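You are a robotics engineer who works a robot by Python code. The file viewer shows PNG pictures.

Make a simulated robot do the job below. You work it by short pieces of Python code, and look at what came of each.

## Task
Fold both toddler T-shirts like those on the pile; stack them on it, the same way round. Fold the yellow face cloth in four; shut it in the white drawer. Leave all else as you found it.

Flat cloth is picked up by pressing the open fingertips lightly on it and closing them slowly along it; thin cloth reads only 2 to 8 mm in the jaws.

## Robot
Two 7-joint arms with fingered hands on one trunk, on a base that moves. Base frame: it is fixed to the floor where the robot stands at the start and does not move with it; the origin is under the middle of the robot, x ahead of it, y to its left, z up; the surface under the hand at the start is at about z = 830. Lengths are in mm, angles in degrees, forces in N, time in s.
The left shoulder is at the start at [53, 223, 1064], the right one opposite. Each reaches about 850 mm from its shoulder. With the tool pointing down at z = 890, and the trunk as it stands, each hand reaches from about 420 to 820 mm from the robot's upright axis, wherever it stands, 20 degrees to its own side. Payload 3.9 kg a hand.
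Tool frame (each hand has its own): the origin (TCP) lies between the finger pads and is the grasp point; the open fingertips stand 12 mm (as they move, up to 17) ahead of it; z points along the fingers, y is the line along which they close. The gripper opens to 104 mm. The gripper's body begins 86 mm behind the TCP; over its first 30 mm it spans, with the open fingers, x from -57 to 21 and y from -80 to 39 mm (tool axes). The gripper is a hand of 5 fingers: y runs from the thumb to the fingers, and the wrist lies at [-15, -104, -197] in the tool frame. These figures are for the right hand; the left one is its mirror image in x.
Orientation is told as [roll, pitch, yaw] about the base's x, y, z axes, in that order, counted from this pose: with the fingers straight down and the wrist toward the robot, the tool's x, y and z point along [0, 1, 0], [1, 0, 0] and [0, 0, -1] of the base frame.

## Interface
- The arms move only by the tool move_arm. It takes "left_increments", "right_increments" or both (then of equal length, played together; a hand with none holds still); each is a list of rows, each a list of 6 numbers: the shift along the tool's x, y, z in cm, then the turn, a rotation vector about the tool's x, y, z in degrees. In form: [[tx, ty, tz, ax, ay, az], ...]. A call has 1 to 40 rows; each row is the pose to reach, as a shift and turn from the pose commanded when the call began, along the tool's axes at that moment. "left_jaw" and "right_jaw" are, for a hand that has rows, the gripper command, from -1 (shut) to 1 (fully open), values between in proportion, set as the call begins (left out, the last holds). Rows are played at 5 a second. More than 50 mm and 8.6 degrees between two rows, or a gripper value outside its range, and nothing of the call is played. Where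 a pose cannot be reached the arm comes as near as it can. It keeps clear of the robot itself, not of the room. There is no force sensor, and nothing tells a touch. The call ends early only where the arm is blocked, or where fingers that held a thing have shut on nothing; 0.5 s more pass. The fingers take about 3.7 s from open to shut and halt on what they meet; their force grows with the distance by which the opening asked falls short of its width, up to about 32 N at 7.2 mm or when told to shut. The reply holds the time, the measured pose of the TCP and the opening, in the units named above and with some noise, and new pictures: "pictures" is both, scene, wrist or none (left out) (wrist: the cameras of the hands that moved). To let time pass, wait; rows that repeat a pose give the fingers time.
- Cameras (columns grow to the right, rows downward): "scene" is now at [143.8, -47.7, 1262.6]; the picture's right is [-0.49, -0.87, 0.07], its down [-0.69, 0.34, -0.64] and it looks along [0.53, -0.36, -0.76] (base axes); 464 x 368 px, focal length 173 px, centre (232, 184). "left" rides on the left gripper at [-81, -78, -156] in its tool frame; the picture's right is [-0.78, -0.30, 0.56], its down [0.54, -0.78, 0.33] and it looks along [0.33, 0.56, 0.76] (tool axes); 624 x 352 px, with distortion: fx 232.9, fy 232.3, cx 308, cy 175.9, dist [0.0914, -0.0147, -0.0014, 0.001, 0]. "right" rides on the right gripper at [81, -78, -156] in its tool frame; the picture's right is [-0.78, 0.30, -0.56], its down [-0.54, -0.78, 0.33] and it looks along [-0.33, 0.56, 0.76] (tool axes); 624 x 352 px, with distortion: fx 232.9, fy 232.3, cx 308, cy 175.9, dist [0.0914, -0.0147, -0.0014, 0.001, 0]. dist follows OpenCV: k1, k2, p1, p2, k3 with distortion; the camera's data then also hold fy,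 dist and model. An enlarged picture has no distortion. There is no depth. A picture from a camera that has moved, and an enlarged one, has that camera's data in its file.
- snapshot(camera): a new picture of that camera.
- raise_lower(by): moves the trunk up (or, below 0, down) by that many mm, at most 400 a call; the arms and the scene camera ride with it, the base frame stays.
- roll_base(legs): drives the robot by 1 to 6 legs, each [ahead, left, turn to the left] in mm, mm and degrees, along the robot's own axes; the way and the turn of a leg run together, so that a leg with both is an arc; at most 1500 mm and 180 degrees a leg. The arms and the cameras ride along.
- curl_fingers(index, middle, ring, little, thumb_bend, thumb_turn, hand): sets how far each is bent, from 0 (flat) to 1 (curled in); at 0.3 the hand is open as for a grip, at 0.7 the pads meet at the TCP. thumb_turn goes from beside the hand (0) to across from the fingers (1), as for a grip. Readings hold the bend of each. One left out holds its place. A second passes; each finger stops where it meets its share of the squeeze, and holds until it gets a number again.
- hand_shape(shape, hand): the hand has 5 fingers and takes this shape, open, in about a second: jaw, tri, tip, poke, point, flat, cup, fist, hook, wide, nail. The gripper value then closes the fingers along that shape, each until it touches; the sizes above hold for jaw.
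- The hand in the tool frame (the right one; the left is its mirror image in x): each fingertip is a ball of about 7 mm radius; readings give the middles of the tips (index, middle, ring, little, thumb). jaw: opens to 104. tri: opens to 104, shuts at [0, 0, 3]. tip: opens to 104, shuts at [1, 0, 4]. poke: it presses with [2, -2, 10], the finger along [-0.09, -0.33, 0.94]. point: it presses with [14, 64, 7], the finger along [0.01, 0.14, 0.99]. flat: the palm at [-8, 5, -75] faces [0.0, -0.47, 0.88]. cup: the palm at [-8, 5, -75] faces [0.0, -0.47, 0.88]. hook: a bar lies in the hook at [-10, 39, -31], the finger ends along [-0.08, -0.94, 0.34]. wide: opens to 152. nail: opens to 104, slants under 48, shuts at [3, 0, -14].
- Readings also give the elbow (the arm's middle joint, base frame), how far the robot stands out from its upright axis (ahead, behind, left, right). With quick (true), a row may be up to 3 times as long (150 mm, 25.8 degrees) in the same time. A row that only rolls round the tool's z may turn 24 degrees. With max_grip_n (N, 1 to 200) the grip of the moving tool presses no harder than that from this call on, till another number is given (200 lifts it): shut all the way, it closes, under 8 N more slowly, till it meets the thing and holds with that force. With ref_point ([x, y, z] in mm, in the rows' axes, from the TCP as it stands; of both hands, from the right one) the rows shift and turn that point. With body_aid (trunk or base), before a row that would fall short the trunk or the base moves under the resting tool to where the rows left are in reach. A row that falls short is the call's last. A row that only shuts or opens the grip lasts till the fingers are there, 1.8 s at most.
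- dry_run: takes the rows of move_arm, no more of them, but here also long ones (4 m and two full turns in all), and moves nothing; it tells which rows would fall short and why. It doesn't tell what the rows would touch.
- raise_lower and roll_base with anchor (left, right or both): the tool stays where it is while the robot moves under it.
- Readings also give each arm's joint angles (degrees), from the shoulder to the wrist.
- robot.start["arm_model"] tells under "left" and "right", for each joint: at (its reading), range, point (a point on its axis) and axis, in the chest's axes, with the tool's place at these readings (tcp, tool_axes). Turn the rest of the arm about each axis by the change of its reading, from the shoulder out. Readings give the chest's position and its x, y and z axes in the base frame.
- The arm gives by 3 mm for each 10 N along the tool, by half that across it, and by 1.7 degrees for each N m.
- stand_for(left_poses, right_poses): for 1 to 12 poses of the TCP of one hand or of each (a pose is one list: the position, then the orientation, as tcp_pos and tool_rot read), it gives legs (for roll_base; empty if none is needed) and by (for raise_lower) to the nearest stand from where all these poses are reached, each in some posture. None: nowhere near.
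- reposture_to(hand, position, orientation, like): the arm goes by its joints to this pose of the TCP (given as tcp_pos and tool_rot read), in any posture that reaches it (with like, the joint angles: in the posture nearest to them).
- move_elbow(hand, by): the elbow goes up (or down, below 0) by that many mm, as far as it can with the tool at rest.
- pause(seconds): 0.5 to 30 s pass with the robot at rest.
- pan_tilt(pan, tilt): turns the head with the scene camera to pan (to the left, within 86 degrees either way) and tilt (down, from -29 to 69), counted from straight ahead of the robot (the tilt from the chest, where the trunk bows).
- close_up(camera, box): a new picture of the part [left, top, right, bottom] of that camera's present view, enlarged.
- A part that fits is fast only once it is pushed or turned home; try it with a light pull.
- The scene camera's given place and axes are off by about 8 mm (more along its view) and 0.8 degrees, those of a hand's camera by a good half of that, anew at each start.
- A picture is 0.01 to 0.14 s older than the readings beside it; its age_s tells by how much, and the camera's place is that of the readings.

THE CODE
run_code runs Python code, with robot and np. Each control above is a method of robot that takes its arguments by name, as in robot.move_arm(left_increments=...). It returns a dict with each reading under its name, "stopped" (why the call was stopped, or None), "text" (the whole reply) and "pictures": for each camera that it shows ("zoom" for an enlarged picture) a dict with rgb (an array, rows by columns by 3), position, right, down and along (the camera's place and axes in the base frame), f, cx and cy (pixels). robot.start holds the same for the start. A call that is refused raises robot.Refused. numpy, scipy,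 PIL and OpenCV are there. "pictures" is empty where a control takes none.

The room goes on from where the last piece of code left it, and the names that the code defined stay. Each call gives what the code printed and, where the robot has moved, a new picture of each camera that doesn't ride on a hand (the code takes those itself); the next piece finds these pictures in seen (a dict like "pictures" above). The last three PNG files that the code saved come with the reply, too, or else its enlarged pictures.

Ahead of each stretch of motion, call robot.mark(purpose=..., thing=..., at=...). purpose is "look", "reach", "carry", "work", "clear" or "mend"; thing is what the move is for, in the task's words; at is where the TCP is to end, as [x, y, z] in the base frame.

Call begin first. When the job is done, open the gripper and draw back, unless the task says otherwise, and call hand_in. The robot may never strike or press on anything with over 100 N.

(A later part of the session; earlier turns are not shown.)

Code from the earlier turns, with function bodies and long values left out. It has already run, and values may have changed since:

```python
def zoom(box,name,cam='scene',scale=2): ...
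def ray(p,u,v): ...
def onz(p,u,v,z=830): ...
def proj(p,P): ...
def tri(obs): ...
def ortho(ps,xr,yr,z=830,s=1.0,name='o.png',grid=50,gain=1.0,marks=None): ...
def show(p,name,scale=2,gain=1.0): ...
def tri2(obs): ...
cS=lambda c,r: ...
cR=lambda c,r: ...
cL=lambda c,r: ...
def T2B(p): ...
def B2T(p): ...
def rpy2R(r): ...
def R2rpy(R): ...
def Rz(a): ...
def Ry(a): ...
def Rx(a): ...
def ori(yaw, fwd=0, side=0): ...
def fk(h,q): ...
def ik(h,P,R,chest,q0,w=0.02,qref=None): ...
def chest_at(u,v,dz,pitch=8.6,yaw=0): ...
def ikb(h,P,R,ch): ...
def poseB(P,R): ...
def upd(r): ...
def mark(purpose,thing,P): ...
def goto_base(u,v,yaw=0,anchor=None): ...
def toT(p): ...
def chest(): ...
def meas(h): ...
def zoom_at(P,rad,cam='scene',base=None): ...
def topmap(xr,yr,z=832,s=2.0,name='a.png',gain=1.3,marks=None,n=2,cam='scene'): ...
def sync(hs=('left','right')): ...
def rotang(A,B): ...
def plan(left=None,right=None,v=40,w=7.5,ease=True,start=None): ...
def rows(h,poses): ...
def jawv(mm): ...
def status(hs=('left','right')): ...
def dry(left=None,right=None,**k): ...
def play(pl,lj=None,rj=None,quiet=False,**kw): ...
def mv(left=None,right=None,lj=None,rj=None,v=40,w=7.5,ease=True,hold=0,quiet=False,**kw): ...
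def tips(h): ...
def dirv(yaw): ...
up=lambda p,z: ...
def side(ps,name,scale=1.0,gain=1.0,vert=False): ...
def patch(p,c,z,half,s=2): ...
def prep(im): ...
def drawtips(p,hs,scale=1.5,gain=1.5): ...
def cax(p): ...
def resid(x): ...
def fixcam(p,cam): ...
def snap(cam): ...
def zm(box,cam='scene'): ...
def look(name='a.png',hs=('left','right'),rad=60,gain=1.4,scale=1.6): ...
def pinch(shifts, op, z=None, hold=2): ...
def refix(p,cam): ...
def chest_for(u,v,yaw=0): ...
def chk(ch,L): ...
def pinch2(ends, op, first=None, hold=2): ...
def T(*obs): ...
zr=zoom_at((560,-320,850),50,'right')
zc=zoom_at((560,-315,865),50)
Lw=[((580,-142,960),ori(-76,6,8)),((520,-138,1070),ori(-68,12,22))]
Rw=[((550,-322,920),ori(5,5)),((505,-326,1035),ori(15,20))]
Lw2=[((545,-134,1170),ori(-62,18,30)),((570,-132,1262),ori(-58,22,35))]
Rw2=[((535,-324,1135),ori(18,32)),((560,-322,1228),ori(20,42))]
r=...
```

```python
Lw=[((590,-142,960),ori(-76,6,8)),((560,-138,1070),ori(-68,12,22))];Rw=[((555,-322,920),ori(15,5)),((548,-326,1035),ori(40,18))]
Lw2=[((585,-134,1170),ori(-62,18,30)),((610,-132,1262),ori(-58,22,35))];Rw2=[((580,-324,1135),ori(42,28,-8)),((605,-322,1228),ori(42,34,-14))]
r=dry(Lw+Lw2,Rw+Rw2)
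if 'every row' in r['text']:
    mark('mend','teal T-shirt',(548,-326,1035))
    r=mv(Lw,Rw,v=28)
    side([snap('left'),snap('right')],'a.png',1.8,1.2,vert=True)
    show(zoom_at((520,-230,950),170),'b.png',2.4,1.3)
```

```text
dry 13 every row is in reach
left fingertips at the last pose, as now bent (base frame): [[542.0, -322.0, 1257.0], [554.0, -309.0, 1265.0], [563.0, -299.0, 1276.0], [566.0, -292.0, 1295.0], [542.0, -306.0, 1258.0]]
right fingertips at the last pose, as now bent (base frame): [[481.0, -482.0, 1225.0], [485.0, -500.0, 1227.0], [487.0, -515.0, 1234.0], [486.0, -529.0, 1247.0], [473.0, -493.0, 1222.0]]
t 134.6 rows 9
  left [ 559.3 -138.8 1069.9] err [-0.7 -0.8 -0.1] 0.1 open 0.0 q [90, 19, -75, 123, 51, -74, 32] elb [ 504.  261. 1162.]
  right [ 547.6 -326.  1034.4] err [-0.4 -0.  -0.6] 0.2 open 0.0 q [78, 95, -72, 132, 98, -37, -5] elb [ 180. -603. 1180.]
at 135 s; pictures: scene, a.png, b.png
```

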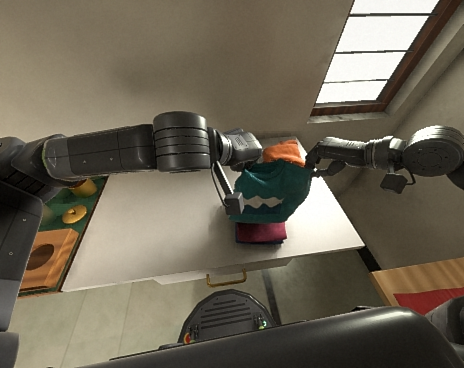

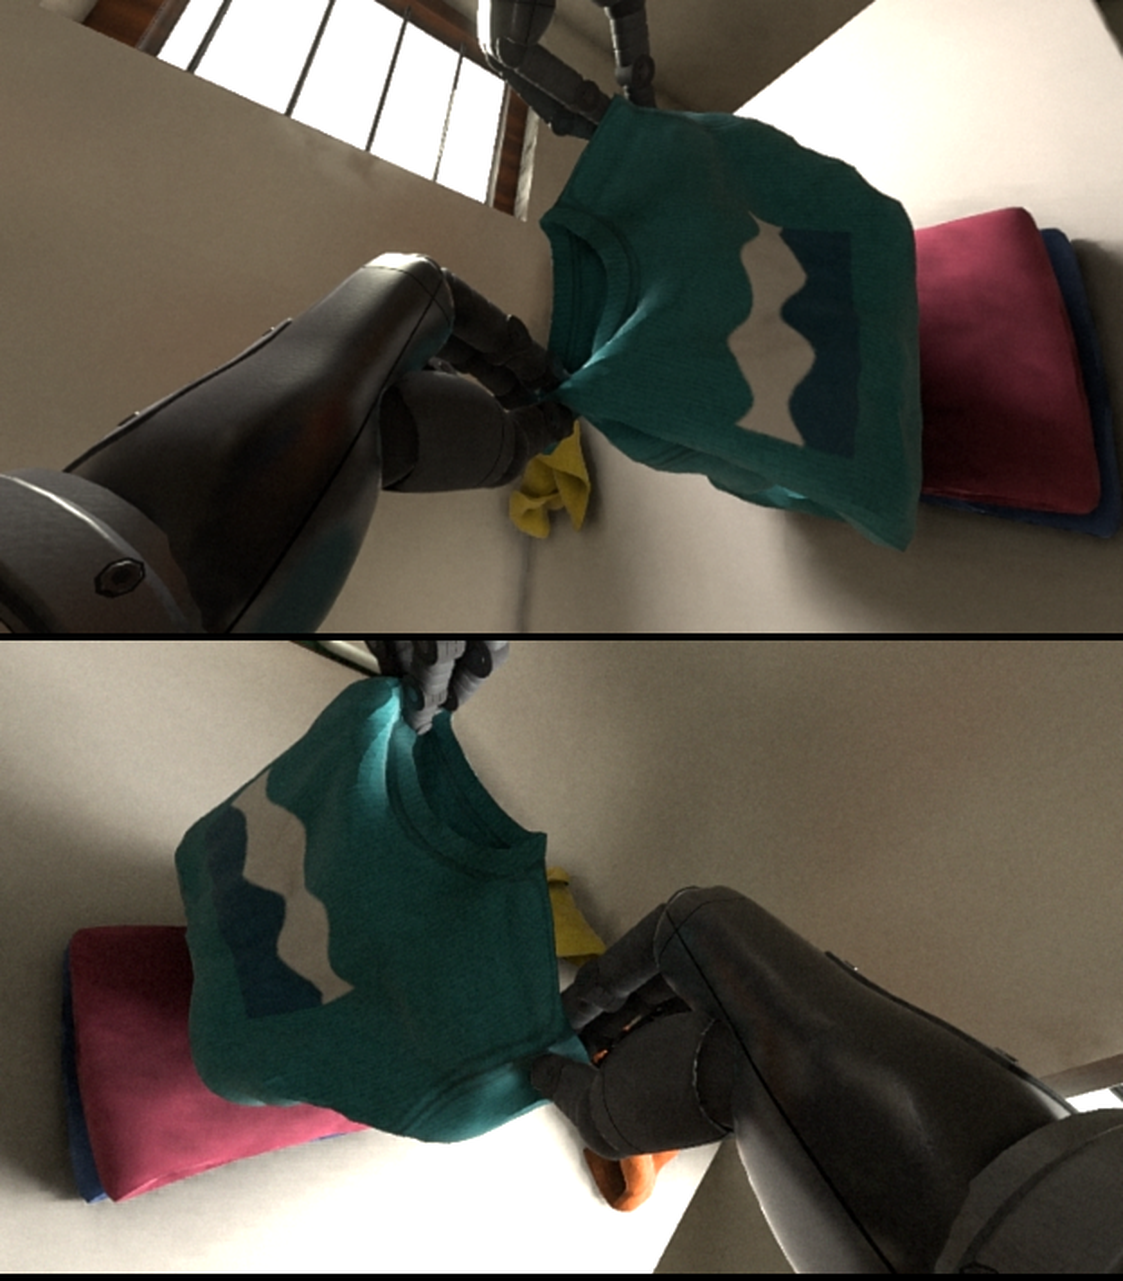

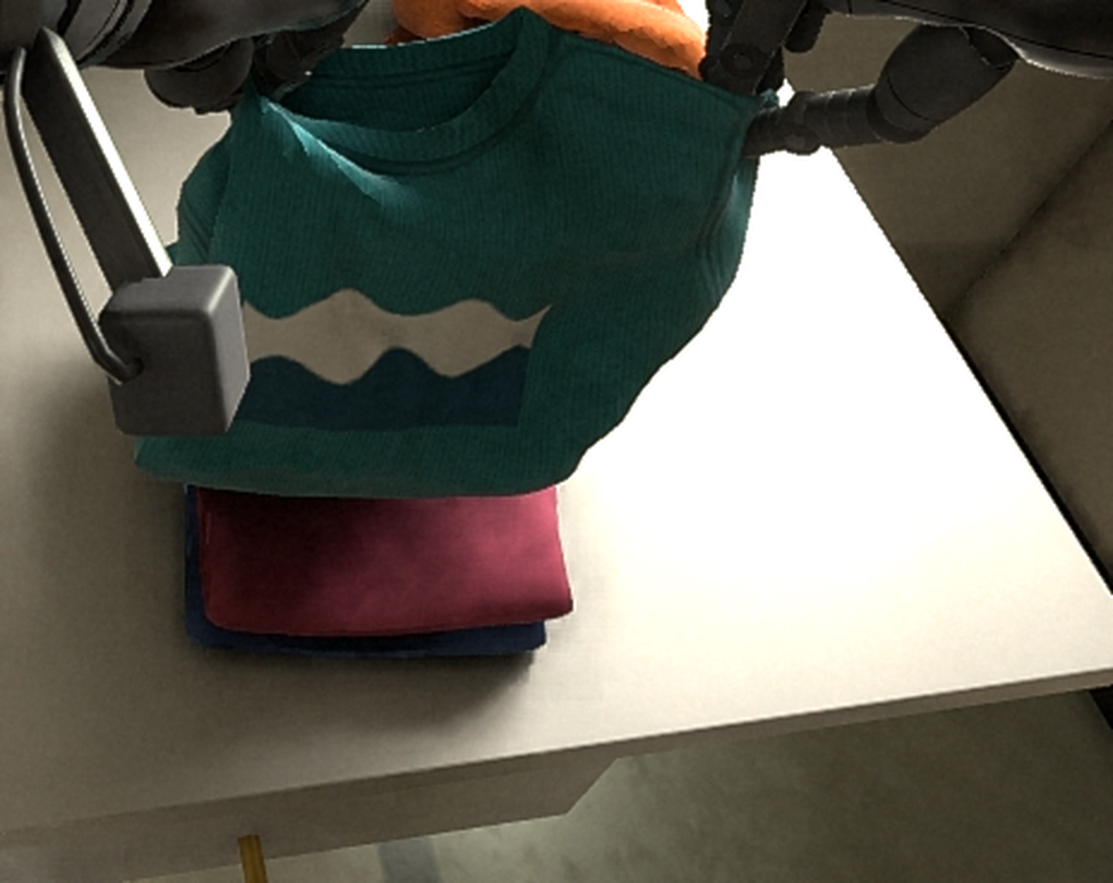

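```python
mark('mend','teal T-shirt',(680,-200,1235))
Lw2=[((585,-134,1170),ori(-62,18,30)),((610,-125,1268),ori(-58,22,35))];Rw2=[((580,-324,1135),ori(42,28,-8)),((605,-315,1234),ori(42,34,-14))]
r=mv(Lw2,Rw2,v=32)
show(zoom_at((600,-230,1030),200),'b.png',2.2,1.3)
side([snap('left'),snap('right')],'a.png',1.8,1.2,vert=True)
```

```text
t 137.5 rows 8
  left [ 609.2 -126.3 1268.2] err [-0.8 -1.3  0.2] 0.4 open 0.0 q [110, 15, -66, 110, 54, -85, 32] elb [ 492.  237. 1280.]
  right [ 604.4 -315.  1234.2] err [-0.6 -0.   0.2] 0.2 open 0.0 q [93, 83, -55, 124, 91, -50, 8] elb [ 245. -598. 1186.]
at 138 s; pictures: scene, b.png, a.png
```

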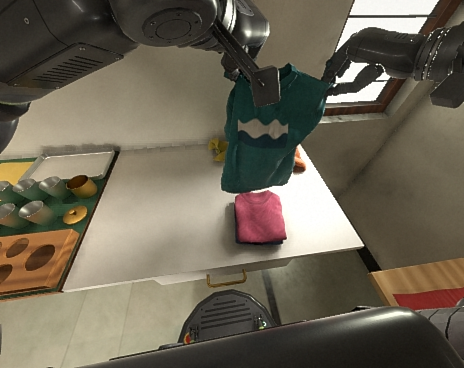

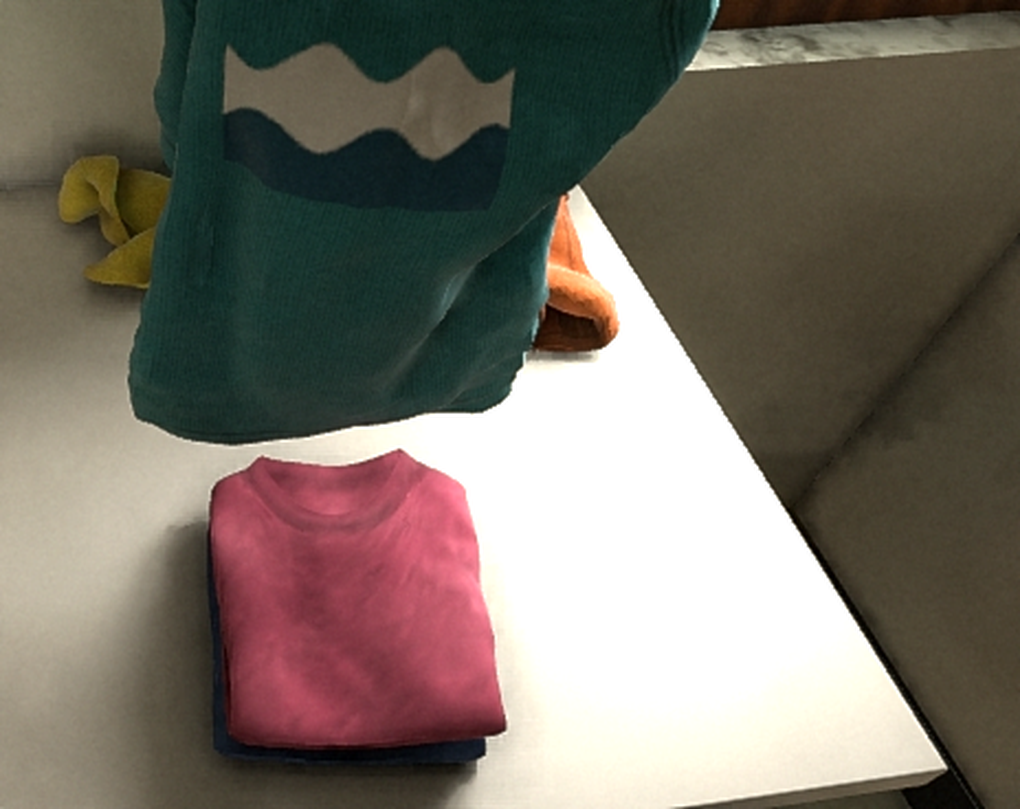

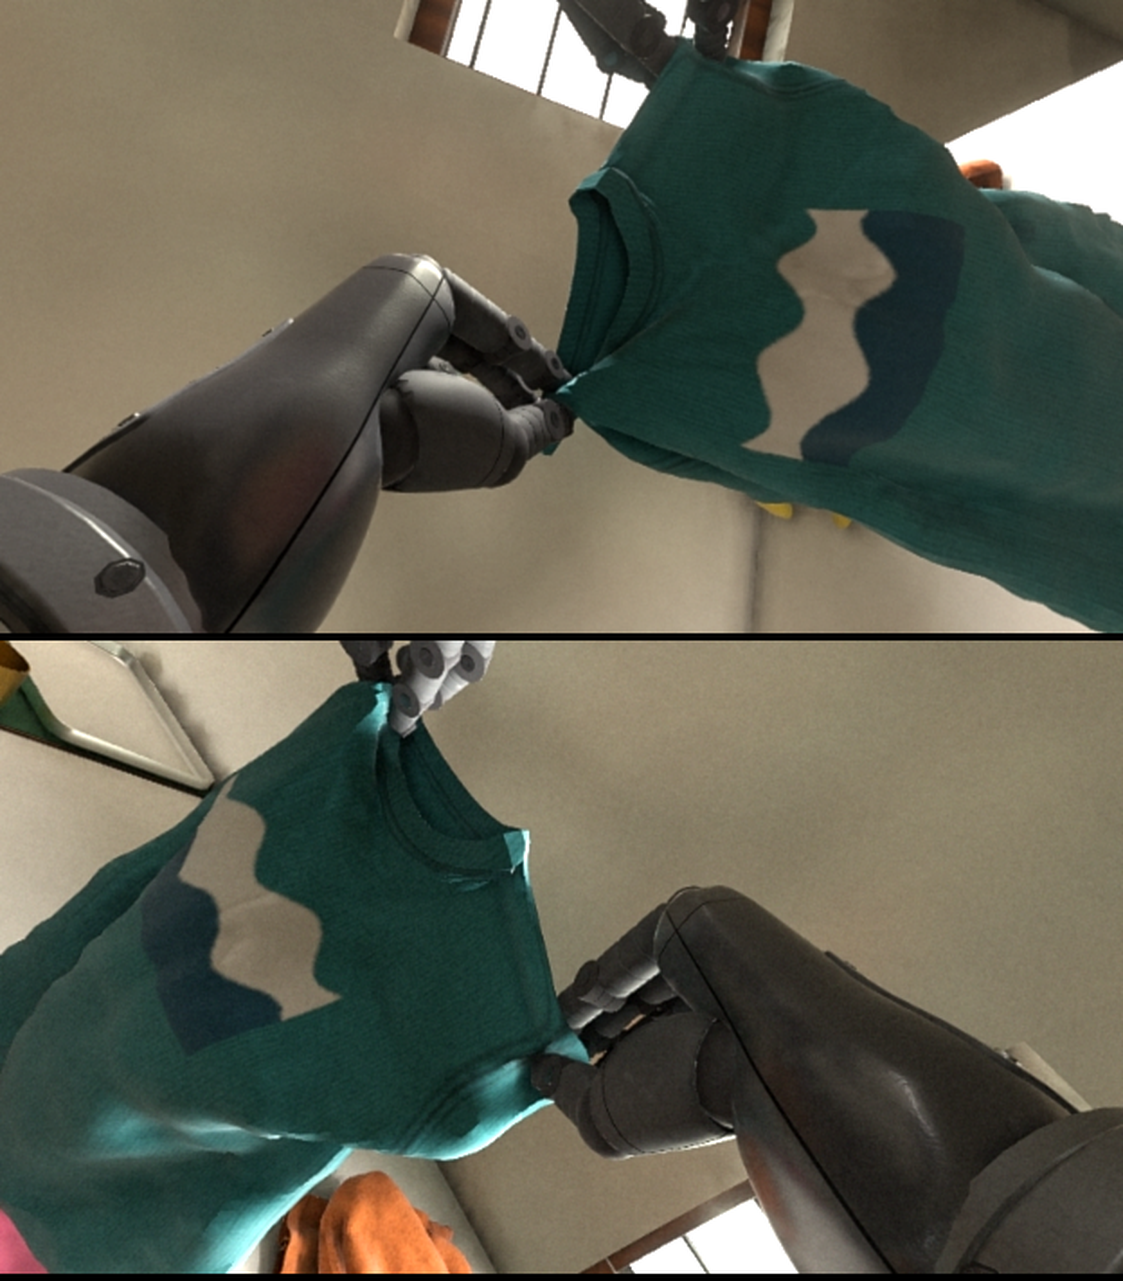

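```python
upd(robot.snapshot(camera='scene'));status()
pz=zoom_at((540,-220,860),130)
ortho(pz,(400,720),(-380,-80),858,2.5,'a.png',gain=1.2)
mark('mend','teal T-shirt',(555,-195,1234))
r=goto_base(120,72);sync();status()
side([snap('left'),snap('right')],'b.png',1.6,1.2,vert=True)
```

```text
left [ 609.2 -126.3 1268.2] err [-0.8 -1.3  0.2] 0.4 open 0.0 q [110, 15, -66, 110, 54, -85, 32] elb [ 492.  237. 1280.]
  right [ 604.4 -315.  1234.2] err [-0.6 -0.   0.2] 0.2 open 0.0 q [93, 83, -55, 124, 91, -50, 8] elb [ 245. -598. 1186.]
base [114.  79.   0.] 0.2 None
  left [ 560.8    2.5 1267.4] err [0. 0. 0.] 0.0 open 0.0 q [110, 15, -66, 110, 54, -85, 32] elb [ 441.  366. 1279.]
  right [ 556.8 -186.5 1233.1] err [0. 0. 0.] 0.0 open 0.0 q [93, 83, -55, 124, 91, -49, 7] elb [ 198. -470. 1186.]
at 145 s; pictures: scene, a.png, b.png
```

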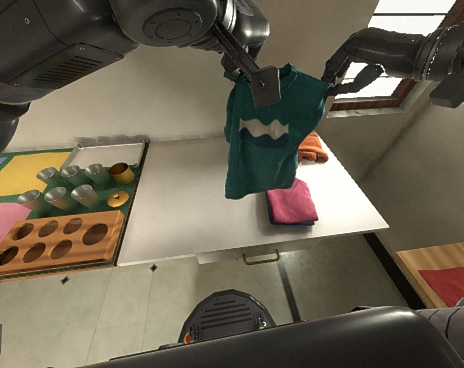

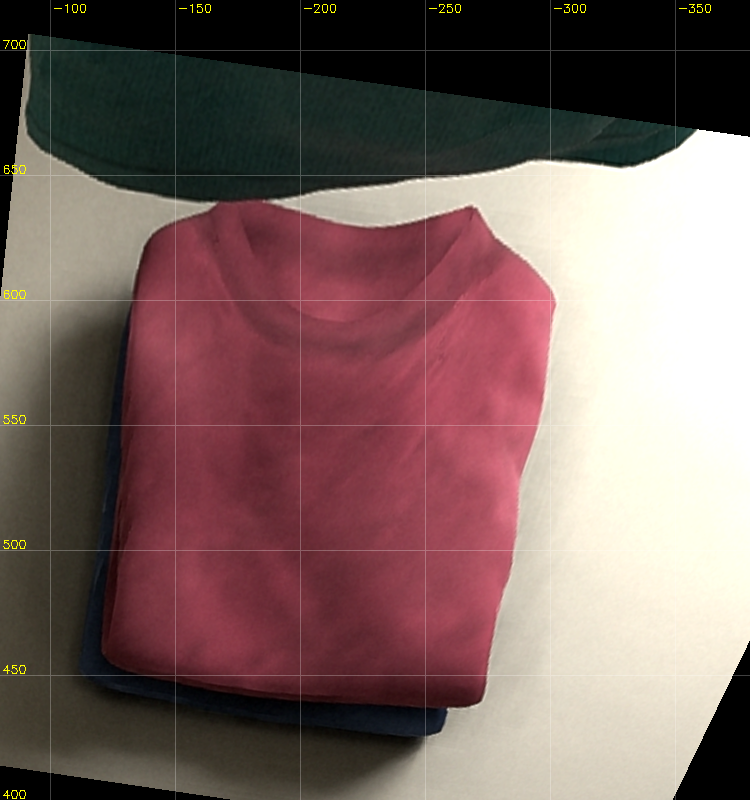

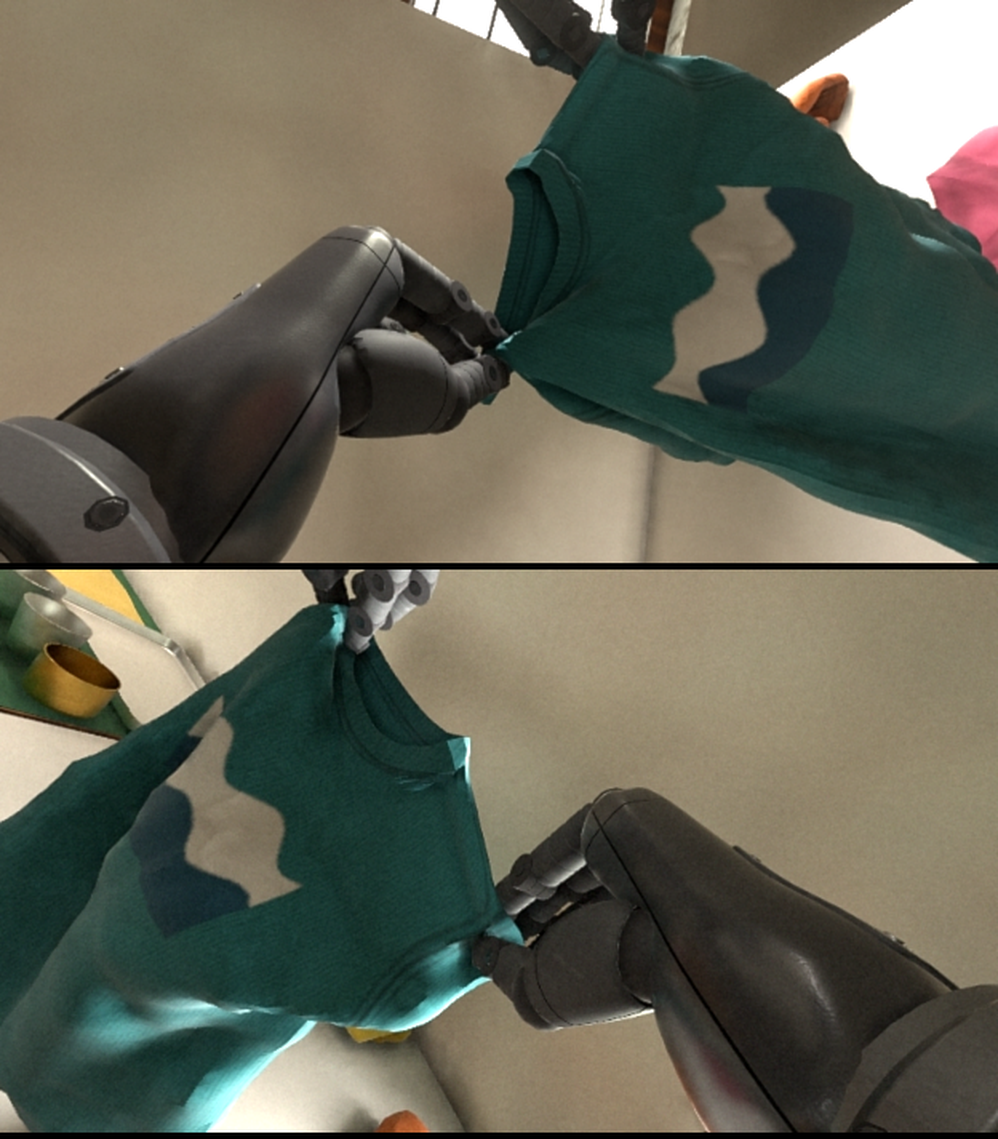

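```python
import time
Lw=[((720,140,1268),ori(-52,26,38)),((850,185,1245),ori(-48,28,40))];Rw=[((716,-50,1234),ori(42,40,-22)),((846,-5,1211),ori(42,42,-28))]
Lw2=[((815,185,1185),ori(-50,26,38)),((640,185,1015),ori(-58,18,28)),((520,185,905),ori(-64,10,16)),((460,185,862),ori(-66,4,10))]
Rw2=[((815,-5,1151),ori(42,40,-26)),((650,-5,990),ori(42,28,-16)),((545,-5,890),ori(42,16,-8)),((490,-5,860),ori(42,8,-4))]
r=dry(Lw+Lw2,Rw+Rw2)
if 'every row' in r['text']:
    mark('mend','teal T-shirt',(650,-5,990))
    r=mv(Lw,Rw,v=36,quiet=True)
    r=mv(Lw2[:2],Rw2[:2],v=32)
    side([snap('left'),snap('right')],'a.png',1.6,1.2,vert=True)
```

```text
dry 25 every row is in reach
left fingertips at the last pose, as now bent (base frame): [[490.0, 28.0, 855.0], [507.0, 37.0, 858.0], [523.0, 43.0, 866.0], [535.0, 42.0, 881.0], [495.0, 42.0, 859.0]]
right fingertips at the last pose, as now bent (base frame): [[467.0, -144.0, 857.0], [473.0, -162.0, 857.0], [477.0, -177.0, 863.0], [484.0, -190.0, 876.0], [459.0, -156.0, 859.0]]
t 155.0 rows 11
  left [ 640.4  186.4 1014.2] err [ 0.4  1.4 -0.8] 0.3 open 0.0 q [74, 51, -72, 120, 43, -49, 15] elb [ 349.  542. 1112.]
  right [649.7  -3.4 991.1] err [-0.3  1.6  1.1] 0.2 open 0.0 q [66, 46, -71, 119, 24, -51, 41] elb [ 360. -369. 1075.]
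at 155 s; pictures: scene, a.png
```

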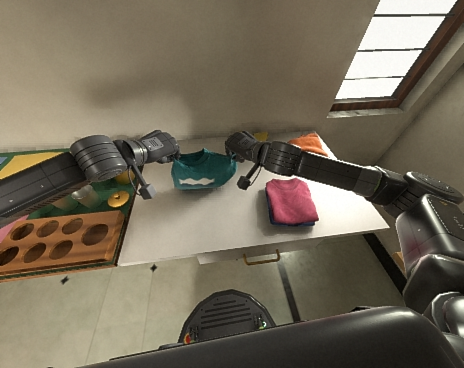

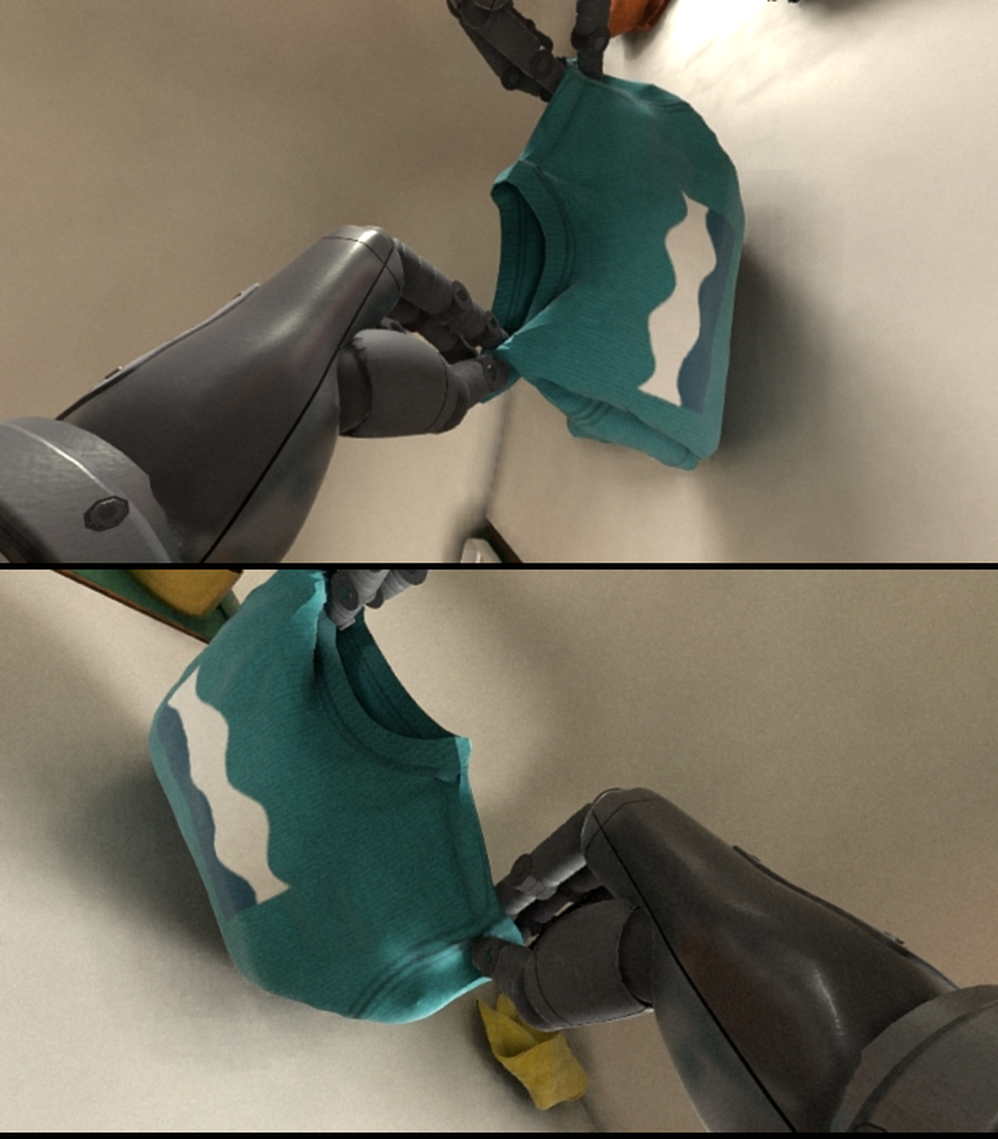

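```python
T0=time.time()
mark('mend','teal T-shirt',(490,-5,860))
r=mv([((520,185,930),ori(-64,10,16)),((455,185,864),ori(-66,4,10))],[((545,-5,912),ori(42,16,-8)),((485,-5,862),ori(42,8,-4))],v=30)
ps=topmap((380,950),(-140,370),z=838,s=1.8,name='a.png')
side([snap('left'),snap('right')],'b.png',1.6,1.2,vert=True)
```

```text
t 157.4 rows 9
  left [454.8 186.3 864.4] err [-0.2  1.3  0.4] 0.4 open 0.0 q [60, 60, -82, 135, 45, -48, 13] elb [ 291.  573. 1079.]
  right [484.1  -4.  863.4] err [-0.9  1.   1.4] 0.4 open 0.0 q [55, 51, -79, 134, 27, -61, 45] elb [ 319. -388. 1042.]
at 157 s; pictures: scene, a.png, b.png
```

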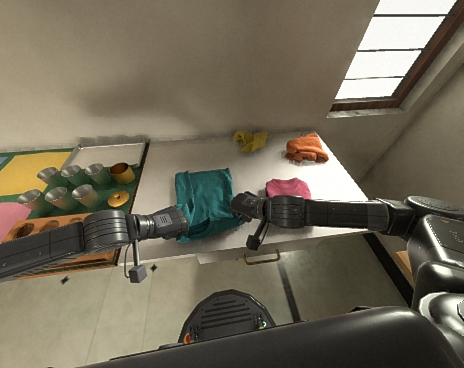

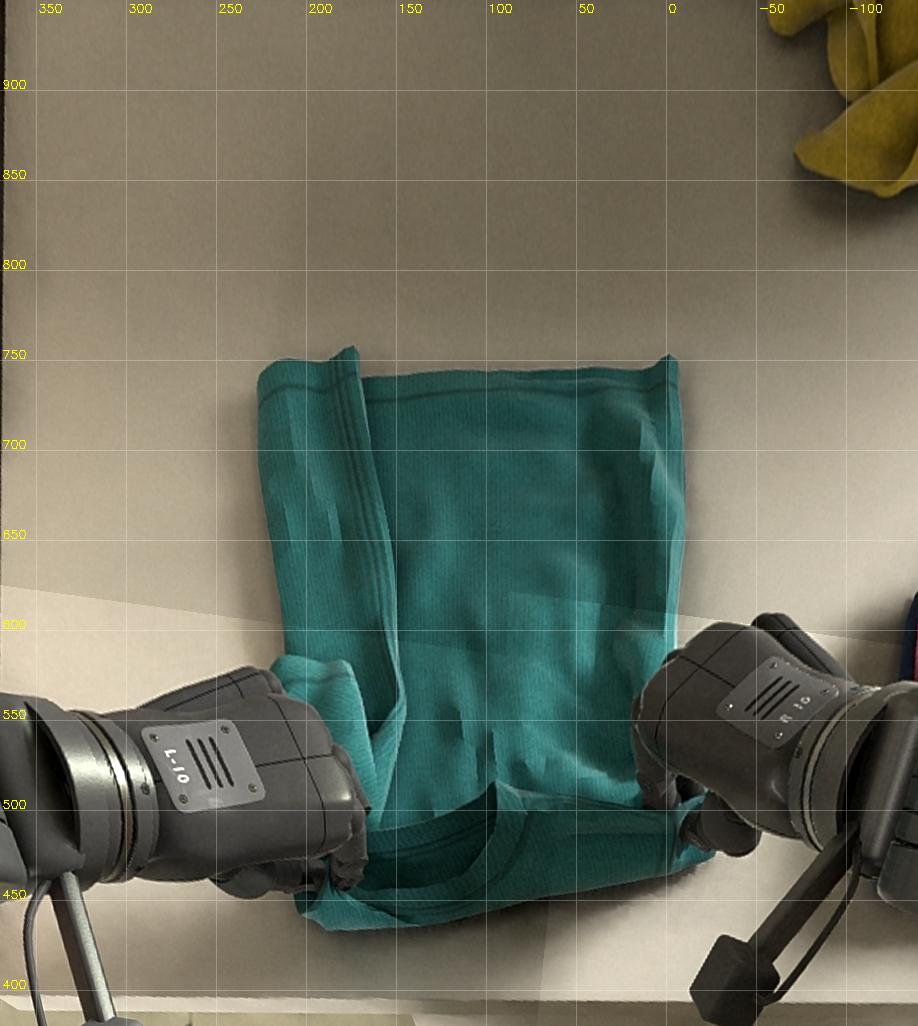

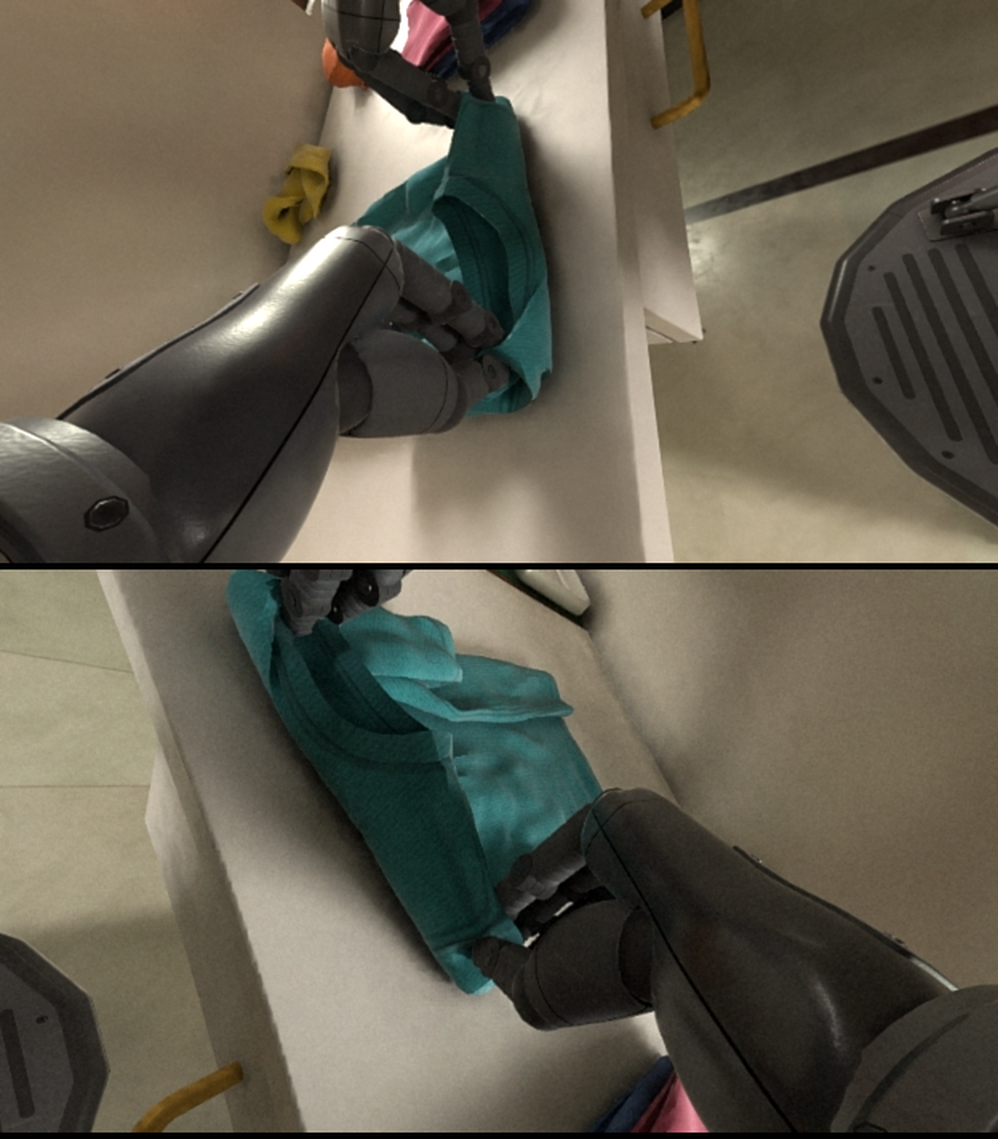

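```python
Lw=[((425,188,890),ori(-76,4,12)),((395,190,880),ori(-84,2,14))];Rw=[((460,-5,880),ori(48,10,-4)),((440,-5,868),ori(52,12,-4))]
Lw2=[((388,192,872),ori(-85,2,12)),((360,195,868),ori(-88,0,8)),((375,205,925),ori(-88,0,0))];Rw2=[((434,-5,862),ori(54,8,-2)),((398,-8,858),ori(62,2,0)),((410,-20,925),ori(66,0,0))]
r=dry(Lw+Lw2,Rw+Rw2)
if 'every row' in r['text']:
    mark('mend','teal T-shirt',(440,-5,868))
    r=mv(Lw,Rw,v=18,w=5)
    p=zoom_at((480,90,850),150);show(p,'a.png',2.4,1.3)
    side([snap('left'),snap('right')],'b.png',1.6,1.2,vert=True)
```

```text
dry 8 every row is in reach
left fingertips at the last pose, as now bent (base frame): [[411.0, 76.0, 919.0], [431.0, 77.0, 919.0], [447.0, 77.0, 924.0], [461.0, 70.0, 937.0], [421.0, 86.0, 922.0]]
right fingertips at the last pose, as now bent (base frame): [[382.0, -135.0, 922.0], [395.0, -149.0, 921.0], [406.0, -160.0, 926.0], [419.0, -168.0, 938.0], [380.0, -149.0, 925.0]]
t 159.1 rows 5
  left [394.1 190.5 880.6] err [-0.9  0.5  0.6] 0.4 open 0.0 q [63, 66, -86, 144, 54, -46, -6] elb [ 271.  590. 1100.]
  right [437.8  -3.6 870.2] err [-2.2  1.4  2.2] 0.2 open 0.0 q [51, 58, -80, 141, 25, -51, 39] elb [ 287. -414. 1052.]
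at 159 s; pictures: scene, a.png, b.png
```

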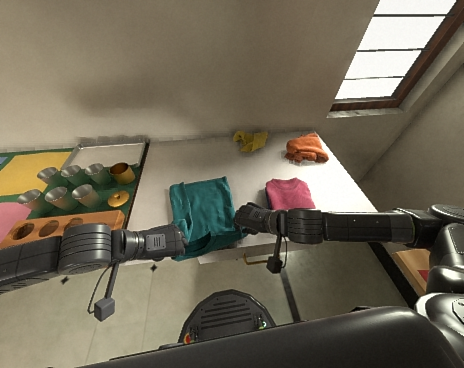

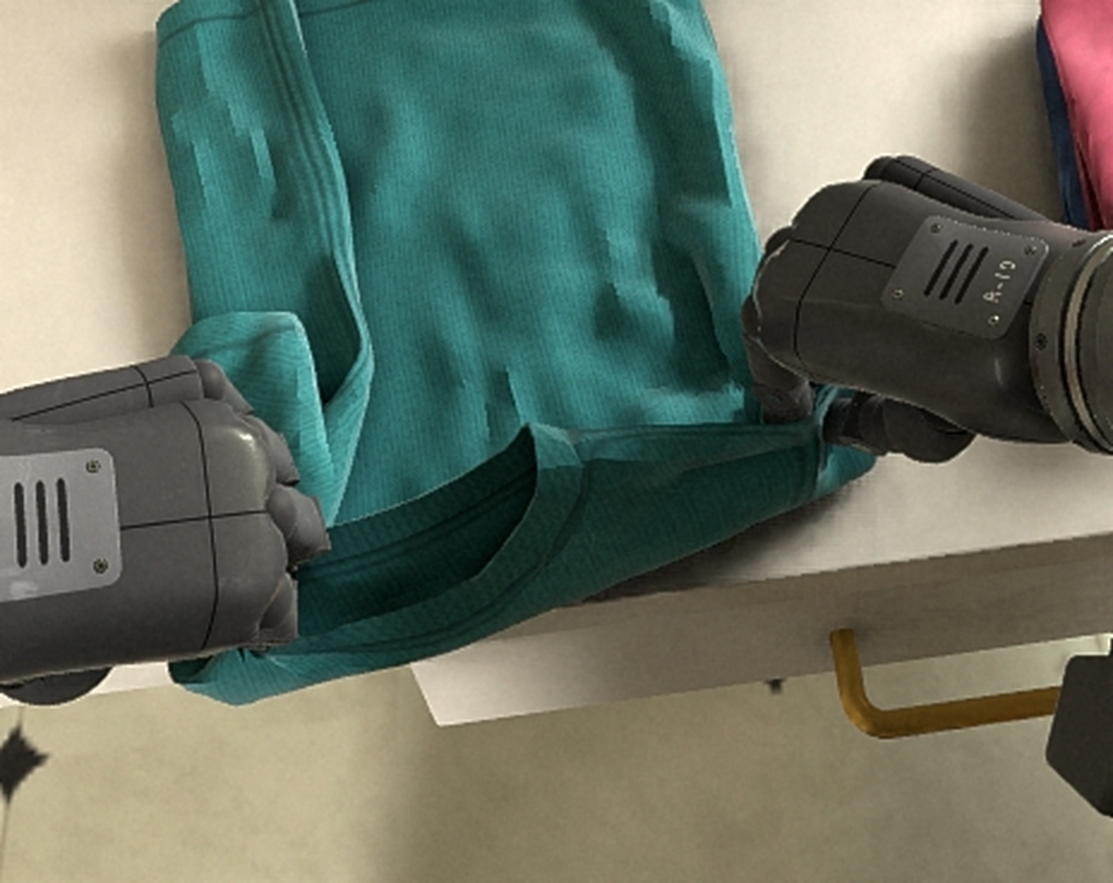

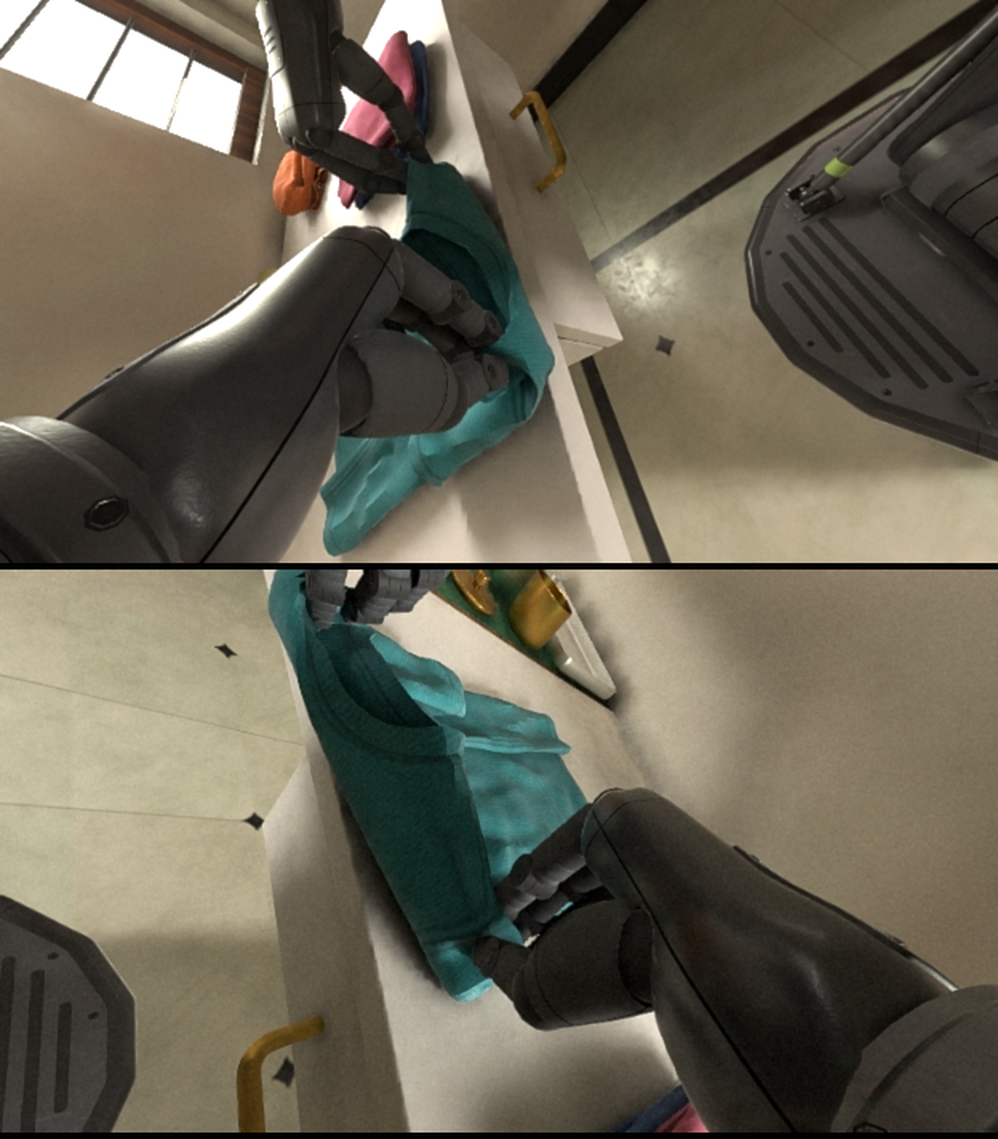

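```python
Lw=[((500,188,1010),ori(-66,12,20)),((680,185,1190),ori(-54,24,34)),((850,185,1250),ori(-48,28,40))];Rw=[((520,-5,985),ori(46,20,-10)),((685,-5,1156),ori(42,36,-22)),((846,-5,1216),ori(42,42,-28))]
Lw2=[((820,185,1180),ori(-50,26,40)),((670,185,1010),ori(-56,18,40)),((570,185,905),ori(-60,10,40)),((525,185,866),ori(-62,6,40))]
Rw2=[((820,-5,1146),ori(42,40,-26)),((680,-5,985),ori(42,34,-20)),((590,-5,890),ori(42,28,-18)),((552,-5,864),ori(42,26,-16))]
r=dry(Lw+Lw2,Rw+Rw2)
if 'every row' in r['text']:
    mark('mend','teal T-shirt',(552,-5,864))
    r=mv(Lw+Lw2,Rw+Rw2,v=36)
    ps=topmap((380,950),(-140,370),z=838,s=1.8,name='a.png')
    side([snap('left'),snap('right')],'b.png',1.6,1.2,vert=True)
```

```text
dry 31 every row is in reach
left fingertips at the last pose, as now bent (base frame): [[558.0, 8.0, 859.0], [570.0, 19.0, 869.0], [578.0, 26.0, 883.0], [582.0, 25.0, 903.0], [559.0, 22.0, 863.0]]
right fingertips at the last pose, as now bent (base frame): [[528.0, -163.0, 861.0], [532.0, -181.0, 864.0], [533.0, -196.0, 872.0], [533.0, -208.0, 887.0], [519.0, -174.0, 860.0]]
t 166.7 rows 32
  left [525.8 185.3 866.3] err [0.8 0.3 0.3] 0.1 open 0.0 q [55, 50, -87, 134, 1, -64, 24] elb [ 318.  537. 1036.]
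  right [551.7  -3.6 865.1] err [-0.3  1.4  1.1] 0.3 open 0.0 q [40, 48, -70, 128, -4, -52, 48] elb [ 288. -378.  993.]
at 167 s; pictures: scene, a.png, b.png
```

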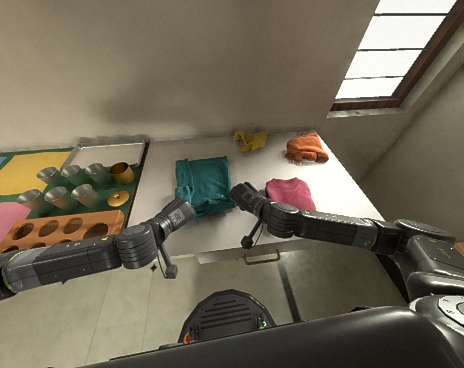

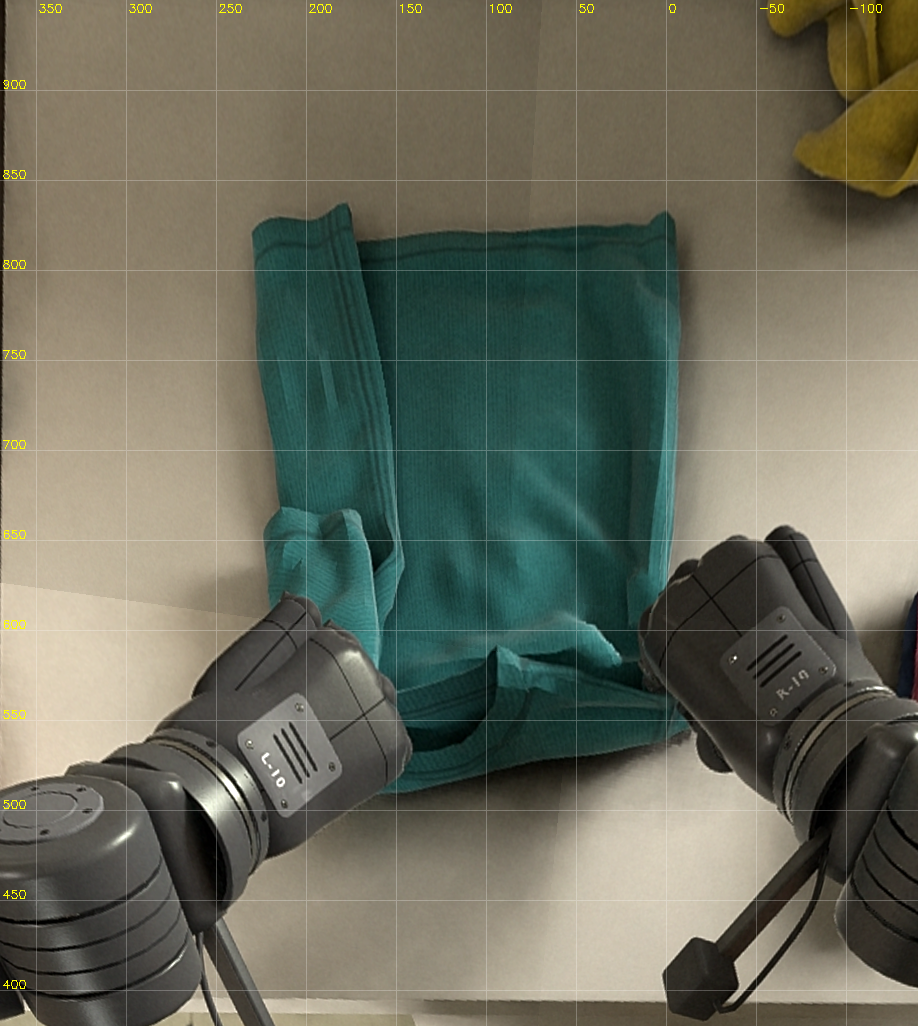

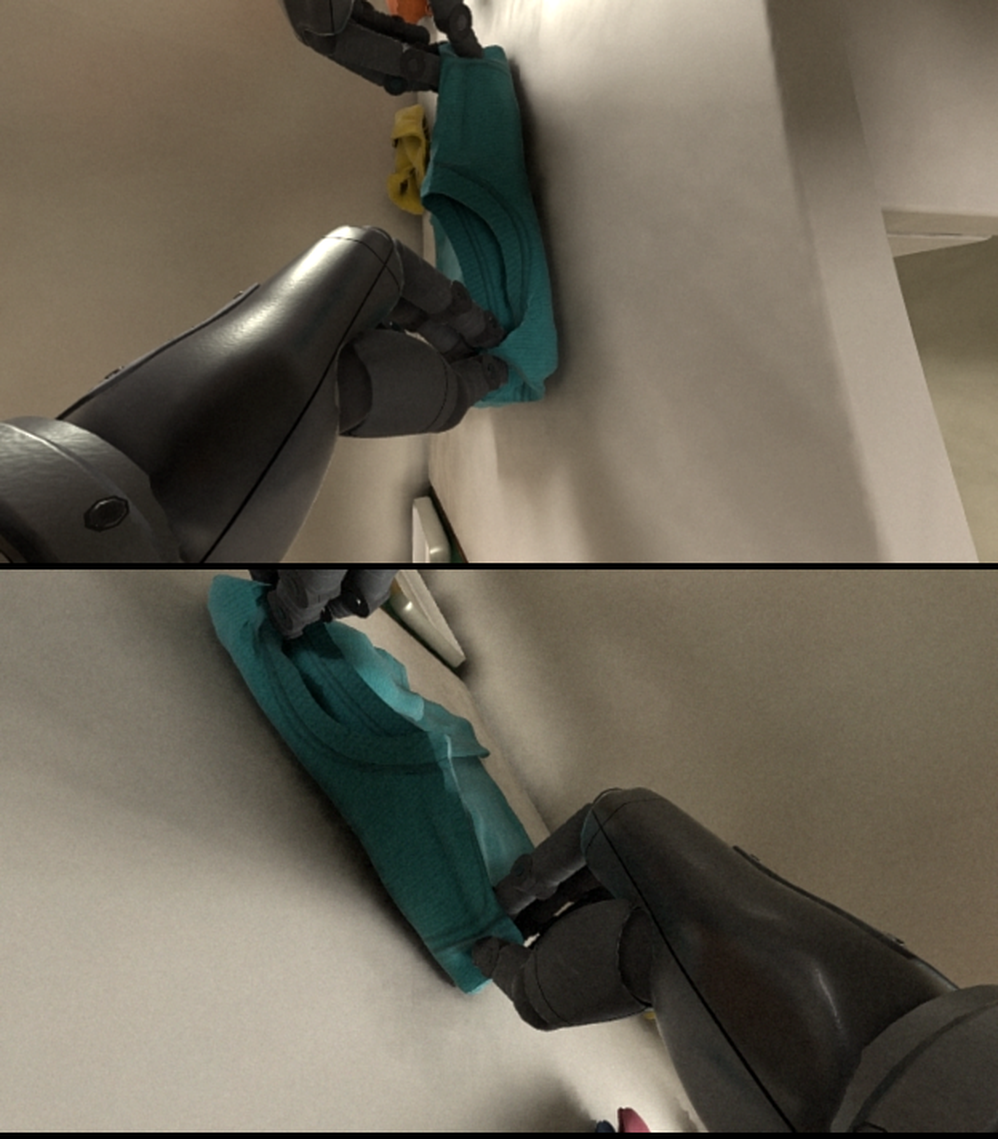

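```python
mark('mend','teal T-shirt',(450,-30,930))
Lw=[((522,185,872),ori(-64,4,34)),((455,188,872),ori(-72,0,16)),((440,215,935),ori(-80,0,4))];Rw=[((550,-5,870),ori(42,20,-14)),((478,0,866),ori(48,6,-4)),((455,-40,935),ori(64,0,0))]
pl=plan(Lw,Rw,v=18,w=5)
for h in pl: pl[h]=[pl[h][0]]*3+pl[h]
r=play(pl,lj=38,rj=38)
ps=topmap((380,900),(-140,370),z=838,s=1.9,name='a.png')
side([snap('left'),snap('right')],'b.png',1.6,1.2,vert=True)
```

```text
t 170.2 rows 15
  left [440.9 215.6 935. ] err [0.9 0.6 0. ] 0.4 open 39.3 q [80, 66, -86, 133, 88, -51, -16] elb [ 287.  590. 1144.]
  right [454.9 -39.2 935.7] err [-0.1  0.8  0.7] 0.2 open 38.7 q [68, 60, -72, 134, 74, -59, 9] elb [ 309. -419. 1106.]
at 170 s; pictures: scene, a.png, b.png
```

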